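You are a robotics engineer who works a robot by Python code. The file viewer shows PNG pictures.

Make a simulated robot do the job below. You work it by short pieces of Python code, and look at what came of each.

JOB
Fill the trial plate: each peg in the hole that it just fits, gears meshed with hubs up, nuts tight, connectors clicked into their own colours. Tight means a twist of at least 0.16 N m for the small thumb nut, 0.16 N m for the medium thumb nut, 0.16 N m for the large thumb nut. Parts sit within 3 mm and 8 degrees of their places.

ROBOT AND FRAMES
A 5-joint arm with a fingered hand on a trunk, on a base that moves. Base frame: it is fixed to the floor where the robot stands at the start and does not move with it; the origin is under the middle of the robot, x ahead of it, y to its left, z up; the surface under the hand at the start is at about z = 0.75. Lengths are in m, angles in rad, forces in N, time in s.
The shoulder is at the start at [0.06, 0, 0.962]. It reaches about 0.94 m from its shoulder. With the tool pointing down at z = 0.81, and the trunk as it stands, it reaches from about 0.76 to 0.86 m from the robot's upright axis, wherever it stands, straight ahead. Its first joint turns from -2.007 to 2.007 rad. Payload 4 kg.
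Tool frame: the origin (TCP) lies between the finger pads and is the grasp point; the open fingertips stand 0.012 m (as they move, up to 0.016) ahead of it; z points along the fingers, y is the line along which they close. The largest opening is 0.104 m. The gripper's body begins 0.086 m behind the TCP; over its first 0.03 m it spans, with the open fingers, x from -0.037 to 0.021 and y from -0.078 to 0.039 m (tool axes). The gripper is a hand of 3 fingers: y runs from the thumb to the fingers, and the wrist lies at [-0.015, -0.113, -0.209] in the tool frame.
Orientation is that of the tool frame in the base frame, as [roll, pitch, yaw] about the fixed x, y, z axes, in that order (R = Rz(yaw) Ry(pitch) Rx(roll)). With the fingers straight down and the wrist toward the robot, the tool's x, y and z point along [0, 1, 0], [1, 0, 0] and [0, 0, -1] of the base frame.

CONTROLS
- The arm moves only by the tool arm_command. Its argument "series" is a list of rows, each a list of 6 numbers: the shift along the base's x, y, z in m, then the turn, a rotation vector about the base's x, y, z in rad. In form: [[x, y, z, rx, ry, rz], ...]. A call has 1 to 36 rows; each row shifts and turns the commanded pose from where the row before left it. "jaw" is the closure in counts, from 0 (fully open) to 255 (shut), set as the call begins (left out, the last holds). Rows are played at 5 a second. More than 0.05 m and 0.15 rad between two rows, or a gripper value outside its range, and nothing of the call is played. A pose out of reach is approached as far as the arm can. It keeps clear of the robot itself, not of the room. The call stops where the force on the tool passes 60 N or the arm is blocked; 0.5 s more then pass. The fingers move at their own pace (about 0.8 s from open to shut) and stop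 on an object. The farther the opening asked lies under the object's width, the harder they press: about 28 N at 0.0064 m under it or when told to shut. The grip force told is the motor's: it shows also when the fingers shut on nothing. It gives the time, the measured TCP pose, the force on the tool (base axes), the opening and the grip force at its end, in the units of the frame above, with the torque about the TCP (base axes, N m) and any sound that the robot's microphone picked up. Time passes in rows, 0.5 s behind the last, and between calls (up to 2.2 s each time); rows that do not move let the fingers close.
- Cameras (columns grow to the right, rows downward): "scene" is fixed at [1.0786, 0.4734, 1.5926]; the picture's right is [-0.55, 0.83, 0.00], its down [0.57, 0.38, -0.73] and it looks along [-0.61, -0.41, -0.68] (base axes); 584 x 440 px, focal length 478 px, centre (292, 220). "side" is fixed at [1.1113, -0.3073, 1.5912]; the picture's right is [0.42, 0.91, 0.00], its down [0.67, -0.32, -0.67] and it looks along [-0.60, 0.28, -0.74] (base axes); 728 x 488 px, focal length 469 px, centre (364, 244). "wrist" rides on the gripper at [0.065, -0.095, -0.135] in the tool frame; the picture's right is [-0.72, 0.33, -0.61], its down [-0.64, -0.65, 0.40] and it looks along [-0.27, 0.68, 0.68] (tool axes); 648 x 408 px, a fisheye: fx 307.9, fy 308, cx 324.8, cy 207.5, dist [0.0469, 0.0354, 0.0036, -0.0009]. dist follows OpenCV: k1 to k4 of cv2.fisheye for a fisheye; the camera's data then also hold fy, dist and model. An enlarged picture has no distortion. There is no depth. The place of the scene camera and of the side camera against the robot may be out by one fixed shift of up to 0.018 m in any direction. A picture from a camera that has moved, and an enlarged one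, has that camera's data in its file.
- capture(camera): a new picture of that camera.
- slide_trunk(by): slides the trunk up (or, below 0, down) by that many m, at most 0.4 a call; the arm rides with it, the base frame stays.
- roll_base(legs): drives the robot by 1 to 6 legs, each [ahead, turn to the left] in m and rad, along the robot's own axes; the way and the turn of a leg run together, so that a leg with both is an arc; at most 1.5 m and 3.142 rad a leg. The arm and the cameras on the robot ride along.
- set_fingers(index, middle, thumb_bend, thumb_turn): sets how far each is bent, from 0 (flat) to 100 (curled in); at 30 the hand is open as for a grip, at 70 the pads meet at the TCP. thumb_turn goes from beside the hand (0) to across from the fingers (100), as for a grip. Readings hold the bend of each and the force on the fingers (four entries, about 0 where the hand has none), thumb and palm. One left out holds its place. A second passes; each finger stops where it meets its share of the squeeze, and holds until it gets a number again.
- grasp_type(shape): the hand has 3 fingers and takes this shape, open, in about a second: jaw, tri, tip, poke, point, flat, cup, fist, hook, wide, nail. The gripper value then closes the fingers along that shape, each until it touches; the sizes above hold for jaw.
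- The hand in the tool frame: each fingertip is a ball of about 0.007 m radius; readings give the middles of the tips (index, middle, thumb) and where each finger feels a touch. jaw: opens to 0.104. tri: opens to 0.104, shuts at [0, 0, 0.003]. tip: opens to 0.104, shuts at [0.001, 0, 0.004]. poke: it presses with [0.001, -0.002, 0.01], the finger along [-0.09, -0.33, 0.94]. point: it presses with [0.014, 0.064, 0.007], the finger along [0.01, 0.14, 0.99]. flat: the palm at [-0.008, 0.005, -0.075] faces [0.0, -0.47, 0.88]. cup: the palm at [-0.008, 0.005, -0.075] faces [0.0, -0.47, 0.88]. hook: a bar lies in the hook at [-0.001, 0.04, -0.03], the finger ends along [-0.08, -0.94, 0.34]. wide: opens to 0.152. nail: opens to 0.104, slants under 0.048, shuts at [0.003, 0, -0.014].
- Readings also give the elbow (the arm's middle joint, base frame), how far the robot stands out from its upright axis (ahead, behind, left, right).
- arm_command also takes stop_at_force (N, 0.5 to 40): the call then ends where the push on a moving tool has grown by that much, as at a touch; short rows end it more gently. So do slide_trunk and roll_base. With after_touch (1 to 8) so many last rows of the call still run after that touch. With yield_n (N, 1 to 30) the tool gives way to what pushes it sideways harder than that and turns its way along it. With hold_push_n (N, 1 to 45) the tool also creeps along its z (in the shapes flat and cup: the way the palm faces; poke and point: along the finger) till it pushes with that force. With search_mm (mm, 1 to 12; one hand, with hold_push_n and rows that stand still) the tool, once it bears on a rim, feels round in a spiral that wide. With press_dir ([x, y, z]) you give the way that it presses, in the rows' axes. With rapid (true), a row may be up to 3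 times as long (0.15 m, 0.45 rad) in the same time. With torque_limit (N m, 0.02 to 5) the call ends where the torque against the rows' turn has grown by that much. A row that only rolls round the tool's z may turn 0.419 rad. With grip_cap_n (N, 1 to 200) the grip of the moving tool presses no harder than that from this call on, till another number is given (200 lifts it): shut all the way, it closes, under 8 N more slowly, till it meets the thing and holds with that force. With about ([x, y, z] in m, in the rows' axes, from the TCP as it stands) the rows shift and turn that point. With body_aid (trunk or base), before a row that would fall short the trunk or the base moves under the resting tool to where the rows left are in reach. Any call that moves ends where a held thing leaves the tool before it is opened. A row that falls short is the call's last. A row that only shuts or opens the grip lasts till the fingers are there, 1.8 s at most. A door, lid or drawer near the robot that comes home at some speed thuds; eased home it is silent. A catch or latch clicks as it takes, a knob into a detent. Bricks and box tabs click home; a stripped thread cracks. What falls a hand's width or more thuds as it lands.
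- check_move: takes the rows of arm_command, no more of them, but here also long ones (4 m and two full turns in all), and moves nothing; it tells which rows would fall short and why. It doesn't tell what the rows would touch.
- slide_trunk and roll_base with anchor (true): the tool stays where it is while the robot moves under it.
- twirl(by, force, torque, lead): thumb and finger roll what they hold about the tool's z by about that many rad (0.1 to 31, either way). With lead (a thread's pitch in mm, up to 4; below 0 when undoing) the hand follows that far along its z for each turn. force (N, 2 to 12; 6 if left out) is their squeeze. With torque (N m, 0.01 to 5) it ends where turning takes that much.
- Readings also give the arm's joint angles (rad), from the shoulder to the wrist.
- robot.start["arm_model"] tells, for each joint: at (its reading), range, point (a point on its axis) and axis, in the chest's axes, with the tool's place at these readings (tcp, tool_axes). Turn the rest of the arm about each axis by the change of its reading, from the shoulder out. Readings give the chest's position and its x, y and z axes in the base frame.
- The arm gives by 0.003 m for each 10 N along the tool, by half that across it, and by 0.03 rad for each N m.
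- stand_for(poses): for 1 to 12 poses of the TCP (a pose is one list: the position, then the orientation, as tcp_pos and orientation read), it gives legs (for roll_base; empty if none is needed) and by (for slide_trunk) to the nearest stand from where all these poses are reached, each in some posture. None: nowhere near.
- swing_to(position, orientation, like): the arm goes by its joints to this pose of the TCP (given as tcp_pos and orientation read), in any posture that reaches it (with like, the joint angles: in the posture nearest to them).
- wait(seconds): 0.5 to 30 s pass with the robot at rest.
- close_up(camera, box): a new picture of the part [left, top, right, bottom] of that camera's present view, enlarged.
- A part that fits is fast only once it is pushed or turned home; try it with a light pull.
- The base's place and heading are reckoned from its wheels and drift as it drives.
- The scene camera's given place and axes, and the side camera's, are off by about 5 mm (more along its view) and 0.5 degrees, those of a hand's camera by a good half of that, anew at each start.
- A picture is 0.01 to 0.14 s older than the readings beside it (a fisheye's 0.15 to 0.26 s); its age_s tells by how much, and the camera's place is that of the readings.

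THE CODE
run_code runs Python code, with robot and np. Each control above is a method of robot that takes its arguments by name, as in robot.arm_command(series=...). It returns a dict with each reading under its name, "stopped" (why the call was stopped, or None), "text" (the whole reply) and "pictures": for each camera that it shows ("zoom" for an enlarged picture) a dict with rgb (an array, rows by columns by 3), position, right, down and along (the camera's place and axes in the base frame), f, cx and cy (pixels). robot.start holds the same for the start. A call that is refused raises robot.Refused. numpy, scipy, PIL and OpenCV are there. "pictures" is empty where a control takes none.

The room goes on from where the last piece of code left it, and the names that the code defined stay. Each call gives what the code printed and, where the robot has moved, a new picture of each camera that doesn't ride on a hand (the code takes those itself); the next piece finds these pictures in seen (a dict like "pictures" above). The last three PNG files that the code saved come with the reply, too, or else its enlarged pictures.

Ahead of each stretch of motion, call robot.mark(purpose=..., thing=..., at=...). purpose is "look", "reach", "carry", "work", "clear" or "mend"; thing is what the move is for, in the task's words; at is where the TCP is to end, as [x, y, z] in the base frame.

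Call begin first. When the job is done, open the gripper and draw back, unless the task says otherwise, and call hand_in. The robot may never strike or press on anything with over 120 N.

Request:
begin()

```text
The code runs in /workdir/runs/start0.
time: 0.0
tcp_pos: [0.5844, -0.3378, 1.0189]
orientation: [3.141, 0.001, 0.972]
contact_force: [0.7, 0.0, -0.6]
ft_torque: [0.01, -0.03, 0.0]
gripper_width: 0.1037
grasp_force: 0.0
shape: jaw
bend: [30.0, 30.0, 30.0, 97.0]
finger forces: [0.1, 0.0, 0.0, 0.0, 0.0, 0.0]
fingertips: [[0.0063, 0.0575, 0.0031], [-0.0107, 0.0601, 0.0044], [0.0001, -0.0586, 0.003]]
joint angles: [0.599, 0.363, 0.0, 1.419, 0.0, 0.716, 0.002]
elbow: [0.1861, -0.0847, 1.266]
trunk travel left (down, up): [-0.475, 0.515]
robot x, y, heading: [0.0025, 0.0001, -0.003]
stands out: [0.646, 0.286, 0.326, 0.398]
chest position: [-0.0004, 0.0011, 0.9609]
chest axes: [[1.0, 0.0, 0.0], [0.0, 1.0, 0.0], [0.0, 0.0, 1.0]]
at 0 s; pictures: scene, side
```

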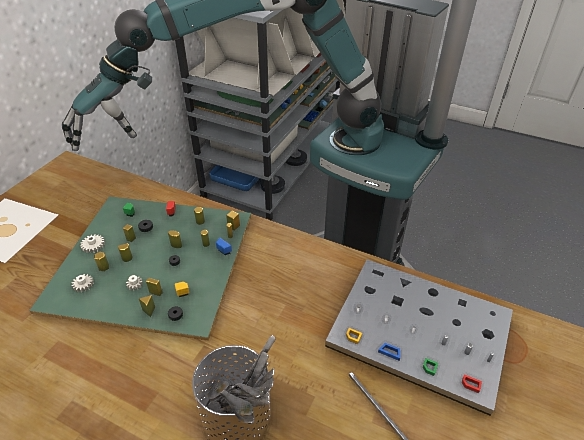

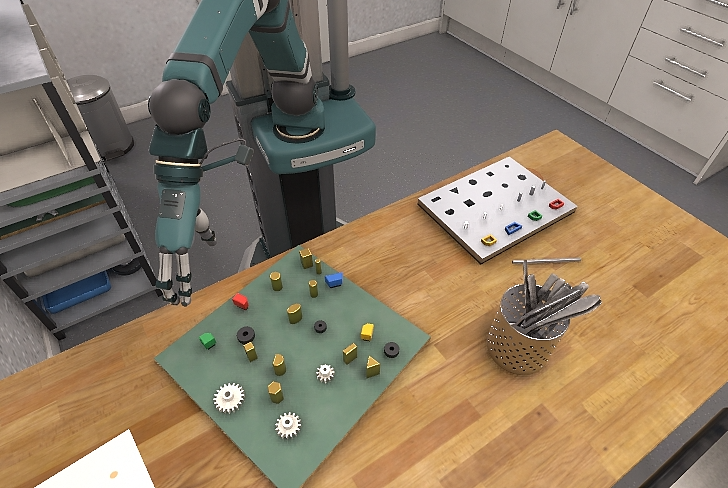

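```python
import json
s=robot.start
for k,v in s.items():
    if k!='pictures': print(k, v)
for k,p in s['pictures'].items():
    print(k,{a:b for a,b in p.items() if a!='rgb'})
from PIL import Image
import cv2
def sv(img,name): Image.fromarray(img).save(name)
z1=robot.close_up(camera='side',box=[410,145,590,270])
z2=robot.close_up(camera='scene',box=[320,250,520,415])
print(z1['text'])
print({a:b for a,b in z1['pictures']['zoom'].items() if a!='rgb'}, z1['pictures']['zoom']['rgb'].shape)
```

```text
stopped None
text time: 0.0
tcp_pos: [0.5844, -0.3378, 1.0189]
orientation: [3.141, 0.001, 0.972]
contact_force: [0.7, 0.0, -0.6]
ft_torque: [0.01, -0.03, 0.0]
gripper_width: 0.1037
grasp_force: 0.0
shape: jaw
bend: [30.0, 30.0, 30.0, 97.0]
finger forces: [0.1, 0.0, 0.0, 0.0, 0.0, 0.0]
fingertips: [[0.0063, 0.0575, 0.0031], [-0.0107, 0.0601, 0.0044], [0.0001, -0.0586, 0.003]]
joint angles: [0.599, 0.363, 0.0, 1.419, 0.0, 0.716, 0.002]
elbow: [0.1861, -0.0847, 1.266]
trunk travel left (down, up): [-0.475, 0.515]
robot x, y, heading: [0.0025, 0.0001, -0.003]
stands out: [0.646, 0.286, 0.326, 0.398]
chest position: [-0.0004, 0.0011, 0.9609]
chest axes: [[1.0, 0.0, 0.0], [0.0, 1.0, 0.0], [0.0, 0.0, 1.0]]
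time 0.0
tcp_pos [0.5844, -0.3378, 1.0189]
orientation [3.141, 0.001, 0.972]
contact_force [0.7, 0.0, -0.6]
ft_torque [0.01, -0.03, 0.0]
gripper_width 0.1037
grasp_force 0.0
shape jaw
bend [30.0, 30.0, 30.0, 97.0]
finger forces [0.1, 0.0, 0.0, 0.0, 0.0, 0.0]
fingertips [[0.0063, 0.0575, 0.0031], [-0.0107, 0.0601, 0.0044], [0.0001, -0.0586, 0.003]]
joint angles [0.599, 0.363, 0.0, 1.419, 0.0, 0.716, 0.002]
elbow [0.1861, -0.0847, 1.266]
trunk travel left (down, up) [-0.475, 0.515]
robot x, y, heading [0.0025, 0.0001, -0.003]
stands out [0.646, 0.286, 0.326, 0.398]
chest position [-0.0004, 0.0011, 0.9609]
chest axes [[1.0, 0.0, 0.0], [0.0, 1.0, 0.0], [0.0, 0.0, 1.0]]
arm_model {'at': [0.5983, 0.36233, 0.0, 1.41843, 0.0, 0.71489, 0.0014], 'range': [[-1.95477, 1.95477], [-0.31416, 2.70526], [0.0, 0.0], [0.03491, 2.56563], [0.0, 0.0], [-2.00713, 2.00713], [-3.00197, 3.00197]], 'point': [[0.06, 0.0, -0.0999], [0.06, 0.0, 0.0001], [0.0898, -0.0203, 0.0953], [0.1882, -0.0874, 0.3041], [0.2864, -0.1544, 0.317], [0.4813, -0.2872, 0.2667], [0.5161, -0.3109, 0.2108]], 'axis': [[0.0, 0.0, -1.0], [0.5633, 0.8263, 0.0], [0.0, 0.0, 0.0], [0.5633, 0.8263, 0.0], [0.0, 0.0, 0.0], [0.5633, 0.8263, 0.0], [0.4974, -0.339, -0.7986]], 'slides': [False, False, False, False, False, False, False], 'tcp': [0.5836, -0.3386, 0.0575], 'tool_axes': [[0.5642, 0.8256, 0.0009], [0.8256, -0.5642, 0.0001], [0.0006, 0.0006, -1.0]]}
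scene {'position': array([1.0786, 0.4734, 1.5926]), 'right': array([-0.5539,  0.8326,  0.    ]), 'down': array([ 0.568 ,  0.3779, -0.7312]), 'along': array([-0.6088, -0.405 , -0.6822]), 'f': 478.2, 'cx': 292.0, 'cy': 220.0, 'age_s': 0.05}
wrist {'position': array([ 0.5438, -0.2318,  1.1531]), 'right': array([-0.1356, -0.7785,  0.6129]), 'down': array([-0.9004, -0.1612, -0.404 ]), 'along': array([ 0.4133, -0.6066, -0.6791]), 'f': 307.9, 'cx': 324.8, 'cy': 207.5, 'fy': 308.0, 'dist': array([ 0.0469,  0.0354,  0.0036, -0.0009]), 'model': 'fisheye', 'age_s': 0.18}
side {'position': array([ 1.1113, -0.3073,  1.5912]), 'right': array([0.4243, 0.9055, 0.    ]), 'down': array([ 0.6741, -0.3158, -0.6678]), 'along': array([-0.6047,  0.2833, -0.7444]), 'f': 468.6, 'cx': 364.0, 'cy': 244.0, 'age_s': 0.031}
3.90 times; it has an f, cx and cy of its own
{'position': array([ 1.1113, -0.3073,  1.5912]), 'right': array([0.4243, 0.9055, 0.    ]), 'down': array([ 0.6741, -0.3158, -0.6678]), 'along': array([-0.6047,  0.2833, -0.7444]), 'f': 1829.2, 'cx': -166.9, 'cy': 386.5, 'age_s': 0.031} (488, 728, 3)
at 0 s; pictures: 002_zoom.png, 003_zoom.png
```

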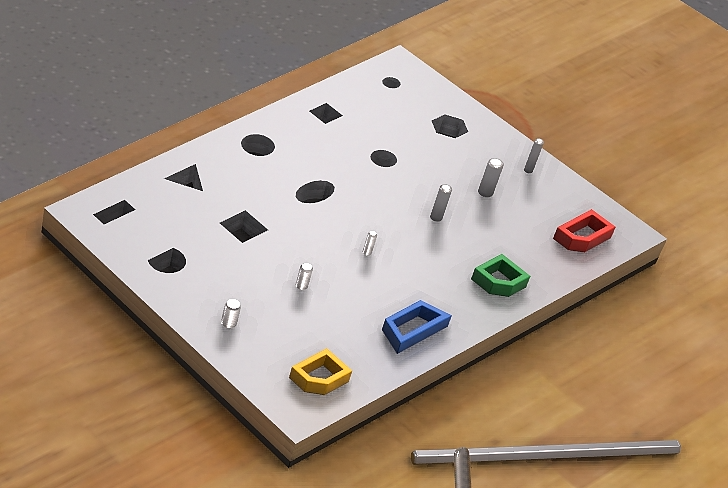

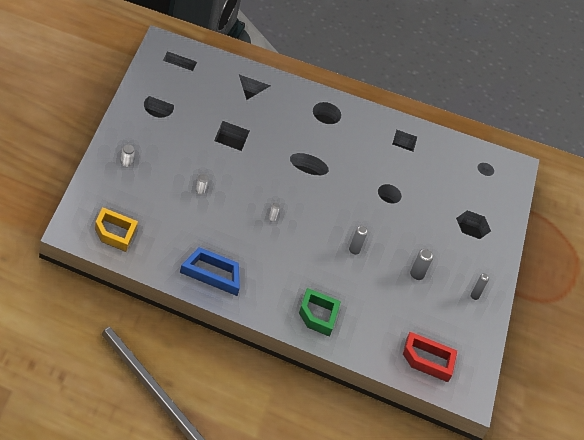

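```python
z3=robot.close_up(camera='side',box=[230,235,410,355])
z4=robot.close_up(camera='side',box=[190,320,410,467])
z5=robot.close_up(camera='scene',box=[60,185,260,335])
```

```text
at 0 s; pictures: 004_zoom.png, 005_zoom.png, 006_zoom.png
```

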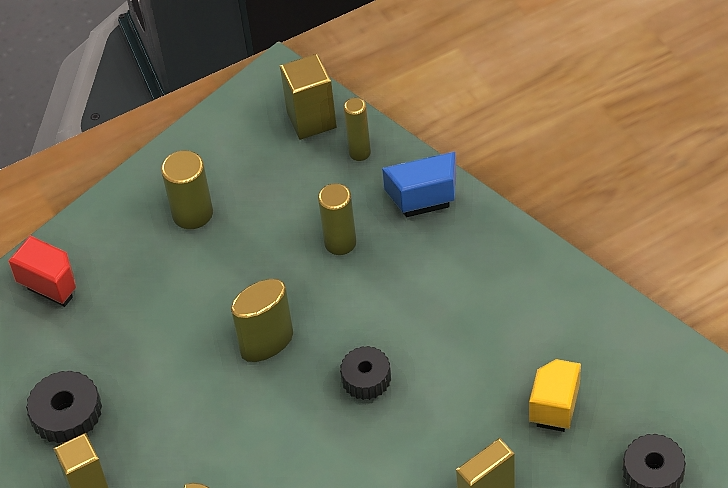

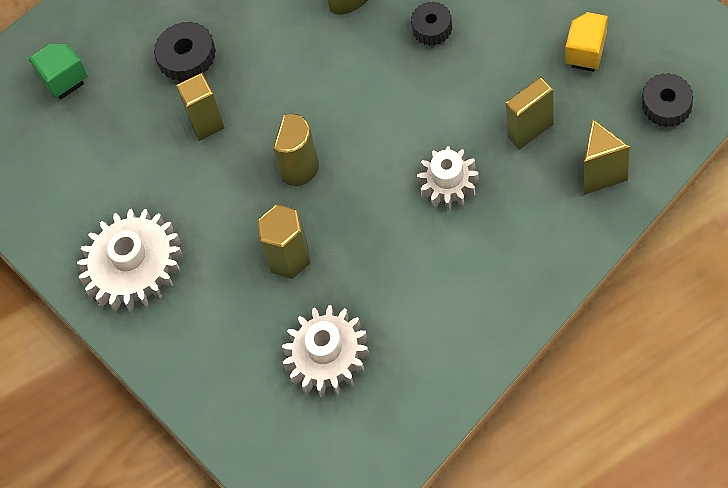

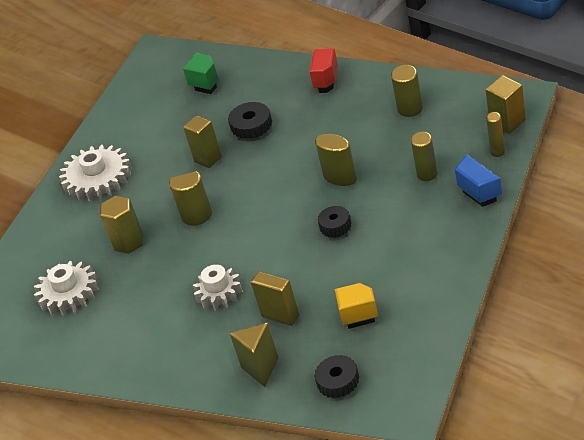

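```python
import os, pickle, time
print(os.getcwd(), os.listdir('.'))
def camof(p): 
    return dict(pos=np.array(p['position'],float),R=np.array([p['right'],p['down'],p['along']],float),f=p['f'],cx=p['cx'],cy=p['cy'],dist=p.get('dist'),fy=p.get('fy',p['f']))
def orth(R):
    u,_,vt=np.linalg.svd(R); return u@vt
base={k:camof(p) for k,p in robot.start['pictures'].items()}
SZ={'side':(728,488),'scene':(584,440),'wrist':(648,408)}
def mosaic(cam,box,Z=6):
    W,H=SZ[cam]; b=base[cam]
    w=W/Z*0.97; h=H/Z*0.97
    l,t,r,bt=box
    OW,OH=int((r-l)*Z),int((bt-t)*Z)
    out=np.zeros((OH,OW,3),np.float32); wt=np.zeros((OH,OW),np.float32)
    F=b['f']*Z; CX=(b['cx']-l)*Z; CY=(b['cy']-t)*Z
    nx=int(np.ceil((r-l)/(w*0.92))); ny=int(np.ceil((bt-t)/(h*0.92)))
    for i in range(nx):
        for j in range(ny):
            x0=l+(r-l-w)*i/max(nx-1,1); y0=t+(bt-t-h)*j/max(ny-1,1)
            p=robot.close_up(camera=cam,box=[x0,y0,x0+w,y0+h])['pictures']['zoom']
            s=F/p['f']
            # pixel centres at +0.5
            M=np.array([[s,0,CX-p['cx']*s+0.5*s-0.5],[0,s,CY-p['cy']*s+0.5*s-0.5]])
            im=cv2.warpAffine(p['rgb'].astype(np.float32),M,(OW,OH),flags=cv2.INTER_LINEAR)
            m=np.zeros(p['rgb'].shape[:2],np.float32); m[2:-2,2:-2]=1
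            m=cv2.warpAffine(m,M,(OW,OH))
            out+=im*m[...,None]; wt+=m
    out/=np.maximum(wt,1e-6)[...,None]
    c=dict(b); c.update(f=F,fy=F,cx=CX,cy=CY,img=out.clip(0,255).astype(np.uint8),name=cam)
    return c
t0=time.time()
M={}
M['side_plate']=mosaic('side',[410,148,590,270])
M['scene_plate']=mosaic('scene',[318,252,522,418])
M['side_mat']=mosaic('side',[148,236,438,486])
M['scene_mat']=mosaic('scene',[26,188,258,342])
print(time.time()-t0)
pickle.dump(M,open('M0.pkl','wb'))
sv(M['side_plate']['img'],'a.png'); sv(M['scene_plate']['img'],'b.png')
```

```text
/workdir/runs/start0 ['now.json', '.link', '.new', '.mark', '.shown', 'printed.txt', 'pics']
27.000319719314575
at 0 s; pictures: a.png, b.png
```

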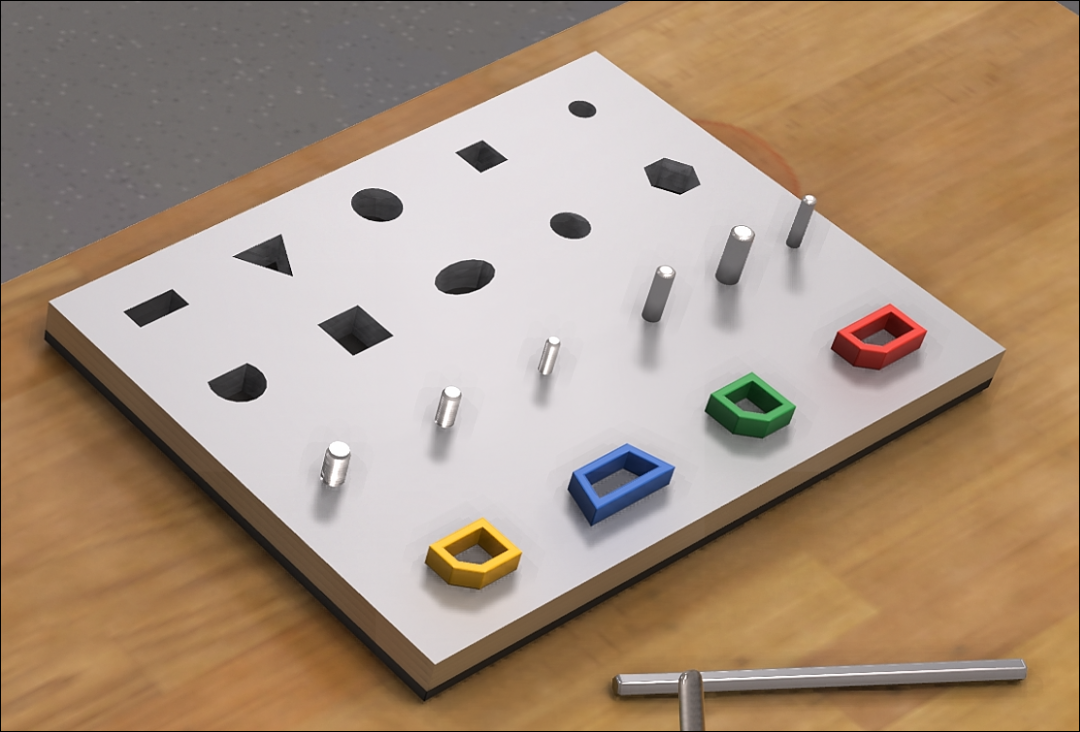

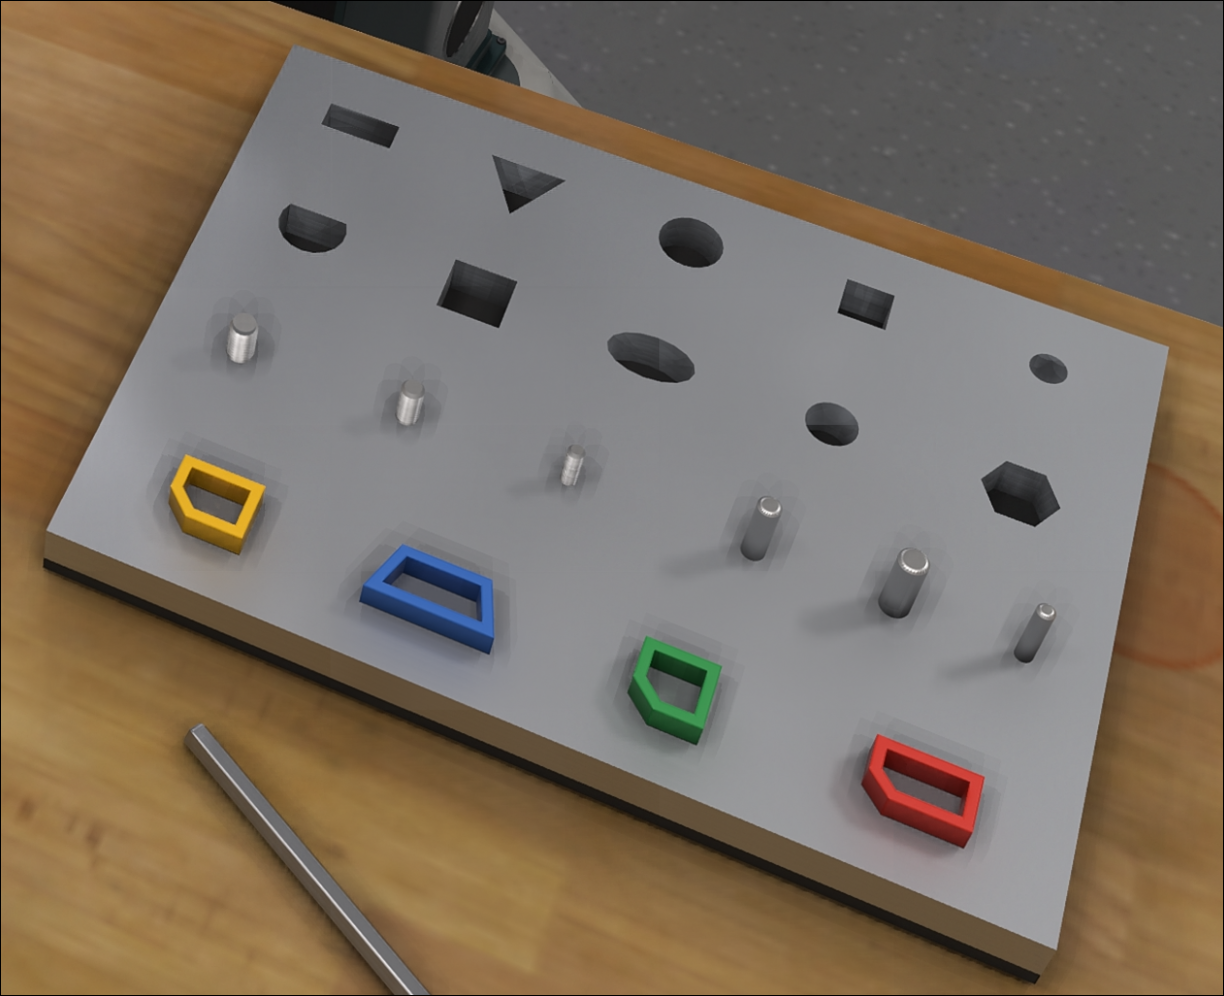

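```python
sv(M['side_mat']['img'],'a.png'); sv(M['scene_mat']['img'],'b.png')
w=robot.capture(camera='wrist')['pictures']['wrist']
sv(w['rgb'],'c.png')
```

```text
at 0 s; pictures: a.png, b.png, c.png
```

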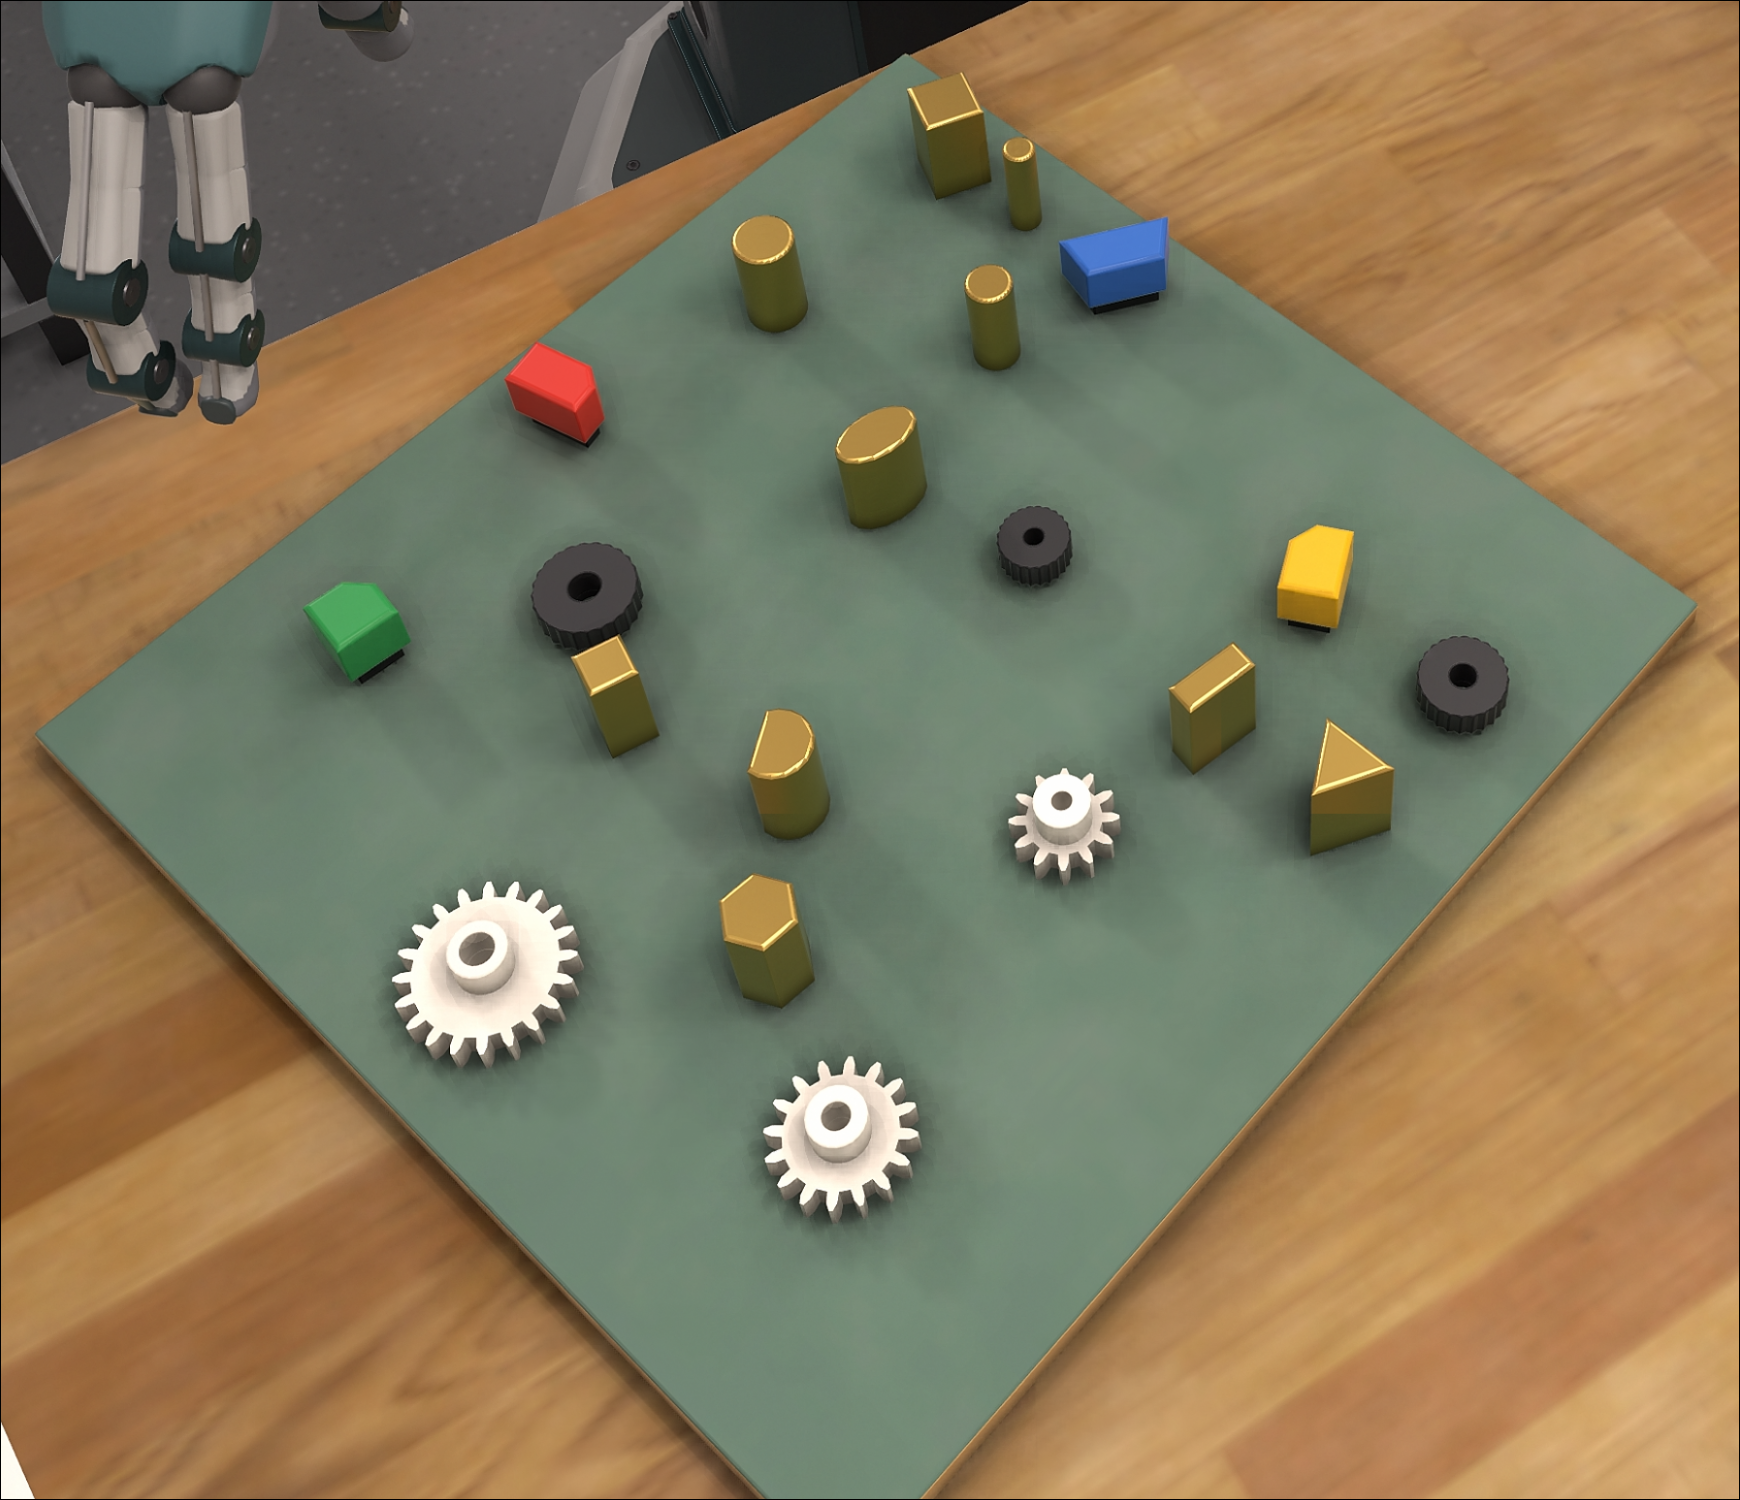

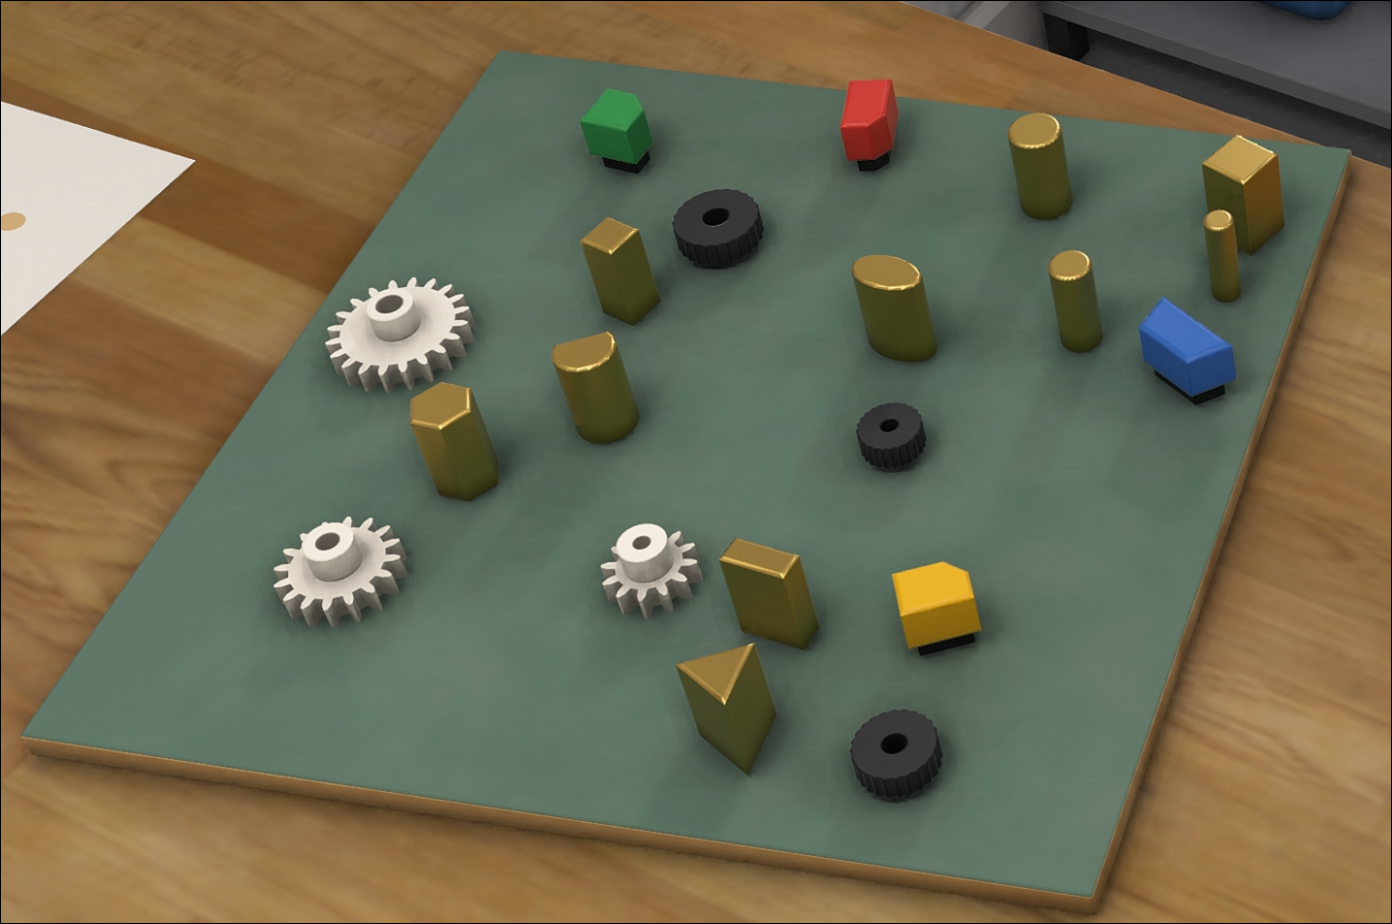

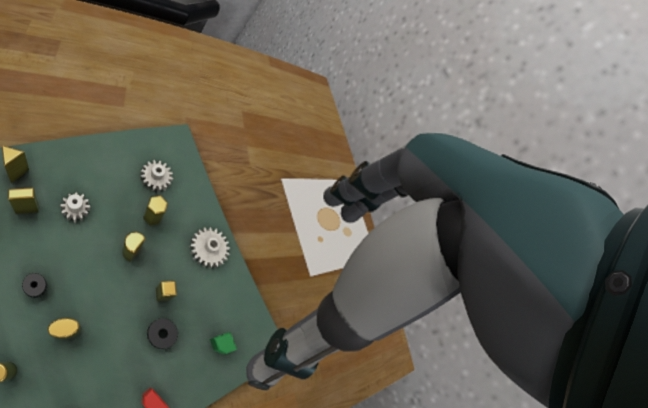

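```python
from scipy.optimize import least_squares
from scipy.spatial.transform import Rotation as Rot
np.set_printoptions(precision=4,suppress=True,linewidth=160)
for k in M: M[k]['R']=orth(M[k]['R'])
def proj(c,P):
    P=np.asarray(P,float); q=(P-c['pos'])@c['R'].T
    return np.stack([c['f']*q[...,0]/q[...,2]+c['cx'],c['fy']*q[...,1]/q[...,2]+c['cy']],-1)
def ray(c,uv):
    uv=np.asarray(uv,float)
    d=np.stack([(uv[...,0]-c['cx'])/c['f'],(uv[...,1]-c['cy'])/c['fy'],np.ones(uv.shape[:-1])],-1)@c['R']
    return d/np.linalg.norm(d,axis=-1,keepdims=True)
def onz(c,uv,z):
    d=ray(c,uv); return c['pos']+d*((z-c['pos'][2])/d[...,2])[...,None]
def tri(obs):
    A=np.zeros((3,3));b=np.zeros(3)
    for c,uv in obs:
        d=ray(c,uv);Q=np.eye(3)-np.outer(d,d);A+=Q;b+=Q@c['pos']
    P=np.linalg.solve(A,b)
    e=[np.linalg.norm(np.cross(P-c['pos'],ray(c,uv))) for c,uv in obs]
    return P,np.array(e)*1000
pl={'A':((50,301),(295,45)),'B':((596,51),(1168,347)),'C':((1005,349),(1057,950)),'D':((436,664),(48,530)),
 'tri1':((233,256),(492,154)),'tri2':((284,234),(565,180)),'tri3':((293,277),(510,213)),
 'sq1':((318,325),(456,260)),'sq2':((358,305),(518,280)),'sq3':((393,335),(499,327)),'sq4':((354,355),(437,305)),
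 'stud1':((339,449),(244,323)),'stud2':((452,392),(412,386)),'stud3':((553,341),(575,451)),
 'sh1':((666,270),(769,505)),'sh2':((742,232),(914,559)),'sh3':((809,199),(1046,609)),
 'red':((891,304),(984,775)),'Dbot':((426,700),(43,567))}
for k,(a,b) in pl.items(): print(k,*tri([(M['side_plate'],a),(M['scene_plate'],b)]))
mt={'m1':((907,54),(1351,150)),'m2':((36,736),(499,51)),'m3':((1697,605),(1092,897)),
 'r16':((764,239),(1035,130)),'r12':((989,283),(1070,264)),'r8':((1019,149),(1218,219)),'oval':((876,433),(886,271)),
 'nutS':((1034,536),(889,425)),'nutM':((1463,675),(894,743)),'nutL':((584,586),(715,216)),
 'gS':((1062,800),(641,542)),'gM':((836,1115),(327,541)),'gL':((477,948),(389,303)),
 'tri1':((1328,720),(755,643)),'tri2':((1393,768),(724,700)),'tri3':((1312,795),(677,664)),'blue':((1168,218),(1164,298))}
for k,(a,b) in mt.items(): print(k,*tri([(M['side_mat'],a),(M['scene_mat'],b)]))
for uv in [(0,465),(500,250),(1030,0)]: print('edge',onz(M['side_mat'],uv,0.75))
for uv in [(0,283),(628,0)]: print('edge',onz(M['side_plate'],uv,0.75))
b=base['side']
for uv in [(556,130),(727,235),(727,398),(615,487),(522,345),(600,298),(513,261),(580,260)]: print(uv,onz(b,uv,0.75))
b=base['scene']
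for uv in [(66,152),(0,197),(583,313)]: print(uv,onz(b,uv,0.75))
print(tri([(base['side'],(531,312)),(base['scene'],(232,376))]))
print(tri([(base['side'],(526,262)),(base['scene'],(272,336))]))
```

```text
A [0.3553 0.2027 0.765 ] [0.0541 0.0541]
B [0.3123 0.5241 0.7642] [0.2829 0.2829]
C [0.5537 0.5563 0.7646] [0.0433 0.0433]
D [0.5976 0.2345 0.7668] [0.6207 0.6207]
tri1 [0.3645 0.2895 0.7658] [0.0727 0.0727]
tri2 [0.3619 0.3174 0.7663] [0.291 0.291]
tri3 [0.3864 0.3065 0.765 ] [0.2481 0.2481]
sq1 [0.4173 0.2992 0.7653] [0.1103 0.1103]
sq2 [0.4139 0.3217 0.7656] [0.3929 0.3929]
sq3 [0.4365 0.3246 0.7656] [0.1078 0.1078]
sq4 [0.4401 0.3023 0.766 ] [0.1133 0.1133]
stud1 [0.4977 0.2534 0.7833] [0.1272 0.1272]
stud2 [0.4898 0.3134 0.7836] [0.2443 0.2443]
stud3 [0.4823 0.3698 0.7826] [0.2272 0.2272]
sh1 [0.4738 0.4317 0.7919] [0.1053 0.1053]
sh2 [0.4669 0.4774 0.791 ] [0.0736 0.0736]
sh3 [0.4616 0.518  0.7908] [0.179 0.179]
red [0.5185 0.5202 0.7759] [0.4378 0.4378]
Dbot [0.5983 0.2343 0.7456] [0.38 0.38]
m1 [ 0.365 -0.13   0.751] [0.4209 0.4209]
m2 [ 0.5264 -0.4925  0.7504] [1.2599 1.2599]
m3 [0.7176 0.0273 0.7533] [1.0995 1.0995]
r16 [ 0.4655 -0.2159  0.7945] [0.779 0.779]
r12 [ 0.5186 -0.15    0.7953] [0.9267 0.9267]
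r8 [ 0.4656 -0.1178  0.795 ] [0.7435 0.7435]
oval [ 0.5623 -0.2075  0.7958] [0.9155 0.9155]
nutS [ 0.6065 -0.1696  0.7693] [0.9156 0.9156]
nutM [ 0.7158 -0.0622  0.7704] [1.0727 1.0727]
nutL [ 0.56   -0.3134  0.7684] [0.9127 0.9127]
gS [ 0.7046 -0.1984  0.7773] [1.2024 1.2024]
gM [ 0.7686 -0.2949  0.7774] [1.4355 1.4355]
gL [ 0.6737 -0.3768  0.7763] [1.4648 1.4648]
tri1 [ 0.7235 -0.1153  0.796 ] [1.6569 1.6569]
tri2 [ 0.7477 -0.1047  0.7981] [1.7058 1.7058]
tri3 [ 0.7449 -0.1308  0.7964] [1.4212 1.4212]
blue [ 0.5335 -0.0876  0.8199] [3.6438 3.6438]
edge [ 0.4129 -0.4878  0.75  ]
edge [ 0.3932 -0.3028  0.75  ]
edge [ 0.3581 -0.0743  0.75  ]
edge [0.3218 0.1977 0.75  ]
edge [0.2718 0.5776 0.75  ]
(556, 130) [0.2514 0.7496 0.75  ]
(727, 235) [0.779 0.832 0.75 ]
(727, 398) [1.0638 0.4615 0.75  ]
(615, 487) [1.0898 0.159  0.75  ]
(522, 345) [0.8117 0.1856 0.75  ]
(600, 298) [0.7904 0.4126 0.75  ]
(513, 261) [0.6239 0.3053 0.75  ]
(580, 260) [0.688  0.4491 0.75  ]
(66, 152) [ 0.4552 -0.7685  0.75  ]
(0, 197) [ 0.6907 -0.7398  0.75  ]
(583, 313) [0.2248 0.6524 0.75  ]
(array([0.8046, 0.1718, 0.8724]), array([2.6582, 2.6582]))
(array([0.732 , 0.202 , 0.9211]), array([2.8723, 2.8723]))
at 0 s; pictures: none, as the robot has not moved
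```

```python
AM=robot.start['arm_model']
q0=np.array(AM['at']); PT=np.array(AM['point']); AX=np.array(AM['axis']); RG=np.array(AM['range'])
T0R=orth(np.array(AM['tool_axes']).T); T0p=np.array(AM['tcp'])
JI=[0,1,3,5,6]
def fk(q):
    R=T0R.copy(); p=T0p.copy()
    for i in JI[::-1]:
        a=AX[i]/np.linalg.norm(AX[i]); Q=Rot.from_rotvec(a*(q[i]-q0[i])).as_matrix()
        R=Q@R; p=PT[i]+Q@(p-PT[i])
    return p,R
print(fk(np.zeros(7)))
print('roll axis in tool',T0R.T@AX[6], 'wrist in tool',T0R.T@(PT[5]-T0p), T0R.T@(PT[6]-T0p))
def Rdown(yaw):  # yaw = heading of tool y
    c,s=np.cos(yaw),np.sin(yaw)
    return np.array([[-s,c,0],[c,s,0],[0,0,-1]]).T
cur=robot.start
def RofO(o): return Rot.from_euler('xyz',o).as_matrix()
def row_to(p,R,r=None):
    r=r or cur
    return list(np.array(p)-np.array(r['tcp_pos']))+list(Rot.from_matrix(R@RofO(r['orientation']).T).as_rotvec())
for p in [(0.5186,-0.15,0.79),(0.7686,-0.2949,0.78),(0.43,0.31,0.79),(0.52,0.52,0.79),(0.7158,-0.0622,0.77)]:
    yaw=np.arctan2(p[1],p[0]-0.06)
    r=robot.check_move(series=[row_to(p,Rdown(yaw))])
    print(p,r['text'])
    print('   ',robot.stand_for(poses=[list(p)+list(Rot.from_matrix(Rdown(yaw)).as_euler('xyz'))])['text'])
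```

```text
(array([0.0953, 0.0151, 0.9294]), array([[ 0.    , -0.7986,  0.6018],
       [ 1.    ,  0.    , -0.    ],
       [-0.    ,  0.6018,  0.7986]]))
roll axis in tool [0.0001 0.6018 0.7987] wrist in tool [-0.0151 -0.1134 -0.2092] [-0.0151 -0.0713 -0.1533]
(0.5186, -0.15, 0.79) every row is in reach
fingertips at the last pose, as now bent (base frame): [[0.575, -0.163, 0.788], [0.57, -0.18, 0.787], [0.462, -0.132, 0.789]]
    legs: [[-0.075, 0.0]]
by: 0.0
(0.7686, -0.2949, 0.78) every row is in reach
fingertips at the last pose, as now bent (base frame): [[0.824, -0.313, 0.778], [0.818, -0.329, 0.777], [0.713, -0.273, 0.779]]
    legs: [[0.0, -0.464], [0.1677, 0.0], [0.0, 0.464]]
by: 0.0
(0.43, 0.31, 0.79) would fall short: row 1 (row 1: the arm can't take that pose from this posture; short by 0.62 m and 1.169 rad; no clear posture reaches the last pose from here; it does with the tool turned by [-0.332, 0.401, 0.0] rad about the base axes; with body_aid the robot looks for a place from which the rows are in reach)
fingertips at the last pose, as now bent (base frame): [[0.47, 0.351, 0.788], [0.482, 0.339, 0.787], [0.384, 0.271, 0.789]]
    legs: [[0.0, -0.262]]
by: 0.0
(0.52, 0.52, 0.79) would fall short: row 1 (row 1: the arm can't take that pose from this posture; short by 0.299 m and 0.471 rad; no clear posture reaches the last pose from here; it does with the tool turned by [-0.192, 0.175, 0.0] rad about the base axes; with body_aid the robot looks for a place from which the rows are in reach)
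fingertips at the last pose, as now bent (base frame): [[0.553, 0.567, 0.788], [0.567, 0.556, 0.787], [0.48, 0.475, 0.789]]
    legs: [[0.0, 0.785], [0.1061, 0.0], [0.0, -0.785]]
by: 0.0
(0.7158, -0.0622, 0.77) every row is in reach
fingertips at the last pose, as now bent (base frame): [[0.773, -0.063, 0.768], [0.773, -0.08, 0.767], [0.656, -0.057, 0.769]]
    legs: [[0.0, -0.262]]
by: 0.0
at 0 s; pictures: scene, side
```

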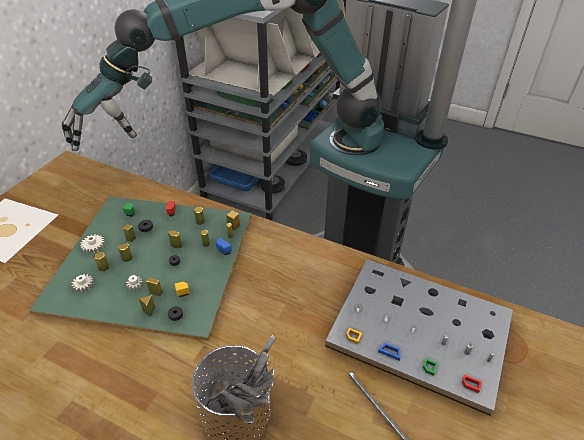

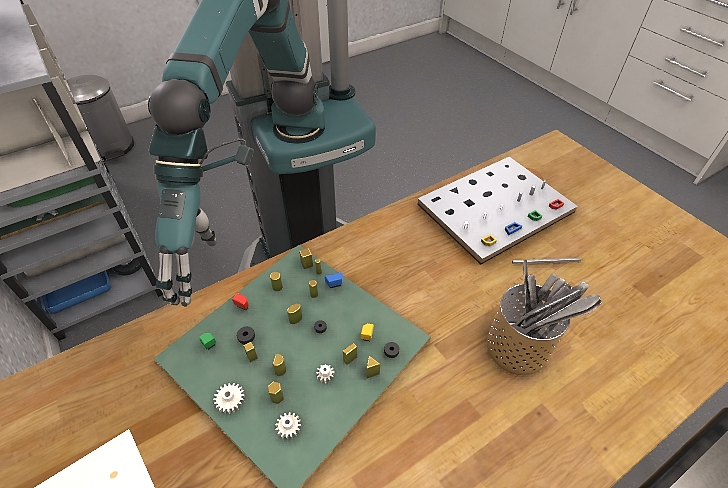

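```python
# rough relative adjustment of the two fixed cameras
del mt['blue']
pairs=[('plate',a,b) for a,b in pl.values()]+[('mat',a,b) for a,b in mt.values()]
def adj(c,x):
    d=dict(c); d['pos']=c['pos']+x[:3]; d['R']=c['R']@Rot.from_rotvec(x[3:6]).as_matrix().T; return d
def resid(x):
    C={k:adj(M[k],x[:6] if k.startswith('side') else x[6:12]) for k in M}
    out=[]
    for t,a,b in pairs:
        P,e=tri([(C['side_'+t],a),(C['scene_'+t],b)])
        out+=list(proj(C['side_'+t],P)-a)+list(proj(C['scene_'+t],P)-b)
    pr=np.r_[x[:3]/0.005,x[3:6]/0.006,x[6:9]/0.005,x[9:12]/0.006]
    return np.r_[np.array(out)/0.7,pr]
sol=least_squares(resid,np.zeros(12),loss='soft_l1',x_scale=0.005); print(sol.x,np.std(sol.fun))
C={k:adj(M[k],sol.x[:6] if k.startswith('side') else sol.x[6:12]) for k in M}
for k,(a,b) in pl.items(): print(k,*tri([(C['side_plate'],a),(C['scene_plate'],b)]))
for k,(a,b) in mt.items(): print(k,*tri([(C['side_mat'],a),(C['scene_mat'],b)]))
def ortho(c,x0,x1,y0,y1,z,res=0.0003):
    xs=np.arange(x1,x0,-res); ys=np.arange(y1,y0,-res)
    X,Y=np.meshgrid(xs,ys,indexing='ij')
    uv=proj(c,np.stack([X,Y,np.full_like(X,z)],-1))-0.5
    return cv2.remap(c['img'],uv[...,0].astype(np.float32),uv[...,1].astype(np.float32),cv2.INTER_LINEAR)
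a=ortho(C['side_plate'],0.30,0.61,0.19,0.57,0.7655,0.0004); b=ortho(C['scene_plate'],0.30,0.61,0.19,0.57,0.7655,0.0004)
sv(b,'a.png')
a=ortho(C['side_mat'],0.40,0.82,-0.44,-0.02,0.7955,0.0004)
sv(a,'b.png')
```

```text
[-0.0021 -0.0001 -0.0002  0.0005 -0.0014 -0.0005  0.0021  0.0001  0.0002 -0.0007  0.0014  0.0031] 0.5073653119078928
A [0.3589 0.2006 0.7686] [0.1537 0.1537]
B [0.3152 0.5212 0.7672] [0.0202 0.0202]
C [0.5552 0.554  0.7669] [0.155 0.155]
D [0.5996 0.2328 0.7694] [0.0565 0.0565]
tri1 [0.3677 0.2872 0.769 ] [0.0303 0.0303]
tri2 [0.365  0.315  0.7696] [0.2779 0.2779]
tri3 [0.3894 0.3042 0.7681] [0.1771 0.1771]
sq1 [0.4201 0.297  0.7683] [0.0284 0.0284]
sq2 [0.4167 0.3195 0.7686] [0.2812 0.2812]
sq3 [0.4391 0.3224 0.7685] [0.0441 0.0441]
sq4 [0.4428 0.3001 0.7689] [0.0678 0.0678]
stud1 [0.5001 0.2515 0.7861] [0.2232 0.2232]
stud2 [0.4921 0.3114 0.7863] [0.0293 0.0293]
stud3 [0.4845 0.3676 0.7852] [0.4269 0.4269]
sh1 [0.4758 0.4294 0.7944] [0.2304 0.2304]
sh2 [0.4689 0.4751 0.7934] [0.0069 0.0069]
sh3 [0.4636 0.5155 0.7932] [0.162 0.162]
red [0.5202 0.5178 0.7782] [0.3337 0.3337]
Dbot [0.6003 0.2326 0.7483] [0.1733 0.1733]
m1 [ 0.3701 -0.1305  0.7559] [0.0052 0.0052]
m2 [ 0.5321 -0.49    0.7569] [0.0681 0.0681]
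m3 [0.7196 0.0263 0.7562] [0.05 0.05]
r16 [ 0.4702 -0.216   0.7992] [0.0399 0.0399]
r12 [ 0.5225 -0.1504  0.7995] [0.1132 0.1132]
r8 [ 0.4697 -0.1185  0.7993] [0.0967 0.0967]
oval [ 0.5661 -0.2076  0.8002] [0.0696 0.0696]
nutS [ 0.6098 -0.1698  0.7734] [0.1372 0.1372]
nutM [ 0.718  -0.0628  0.7735] [0.1011 0.1011]
nutL [ 0.5644 -0.3127  0.7735] [0.1798 0.1798]
gS [ 0.7073 -0.1984  0.781 ] [0.1249 0.1249]
gM [ 0.7713 -0.2943  0.7814] [0.1687 0.1687]
gL [ 0.6775 -0.3756  0.7812] [0.0064 0.0064]
tri1 [ 0.7259 -0.1158  0.7992] [0.381 0.381]
tri2 [ 0.7499 -0.1052  0.8011] [0.3885 0.3885]
tri3 [ 0.7472 -0.1312  0.7996] [0.0778 0.0778]
at 0 s; pictures: a.png, b.png
```

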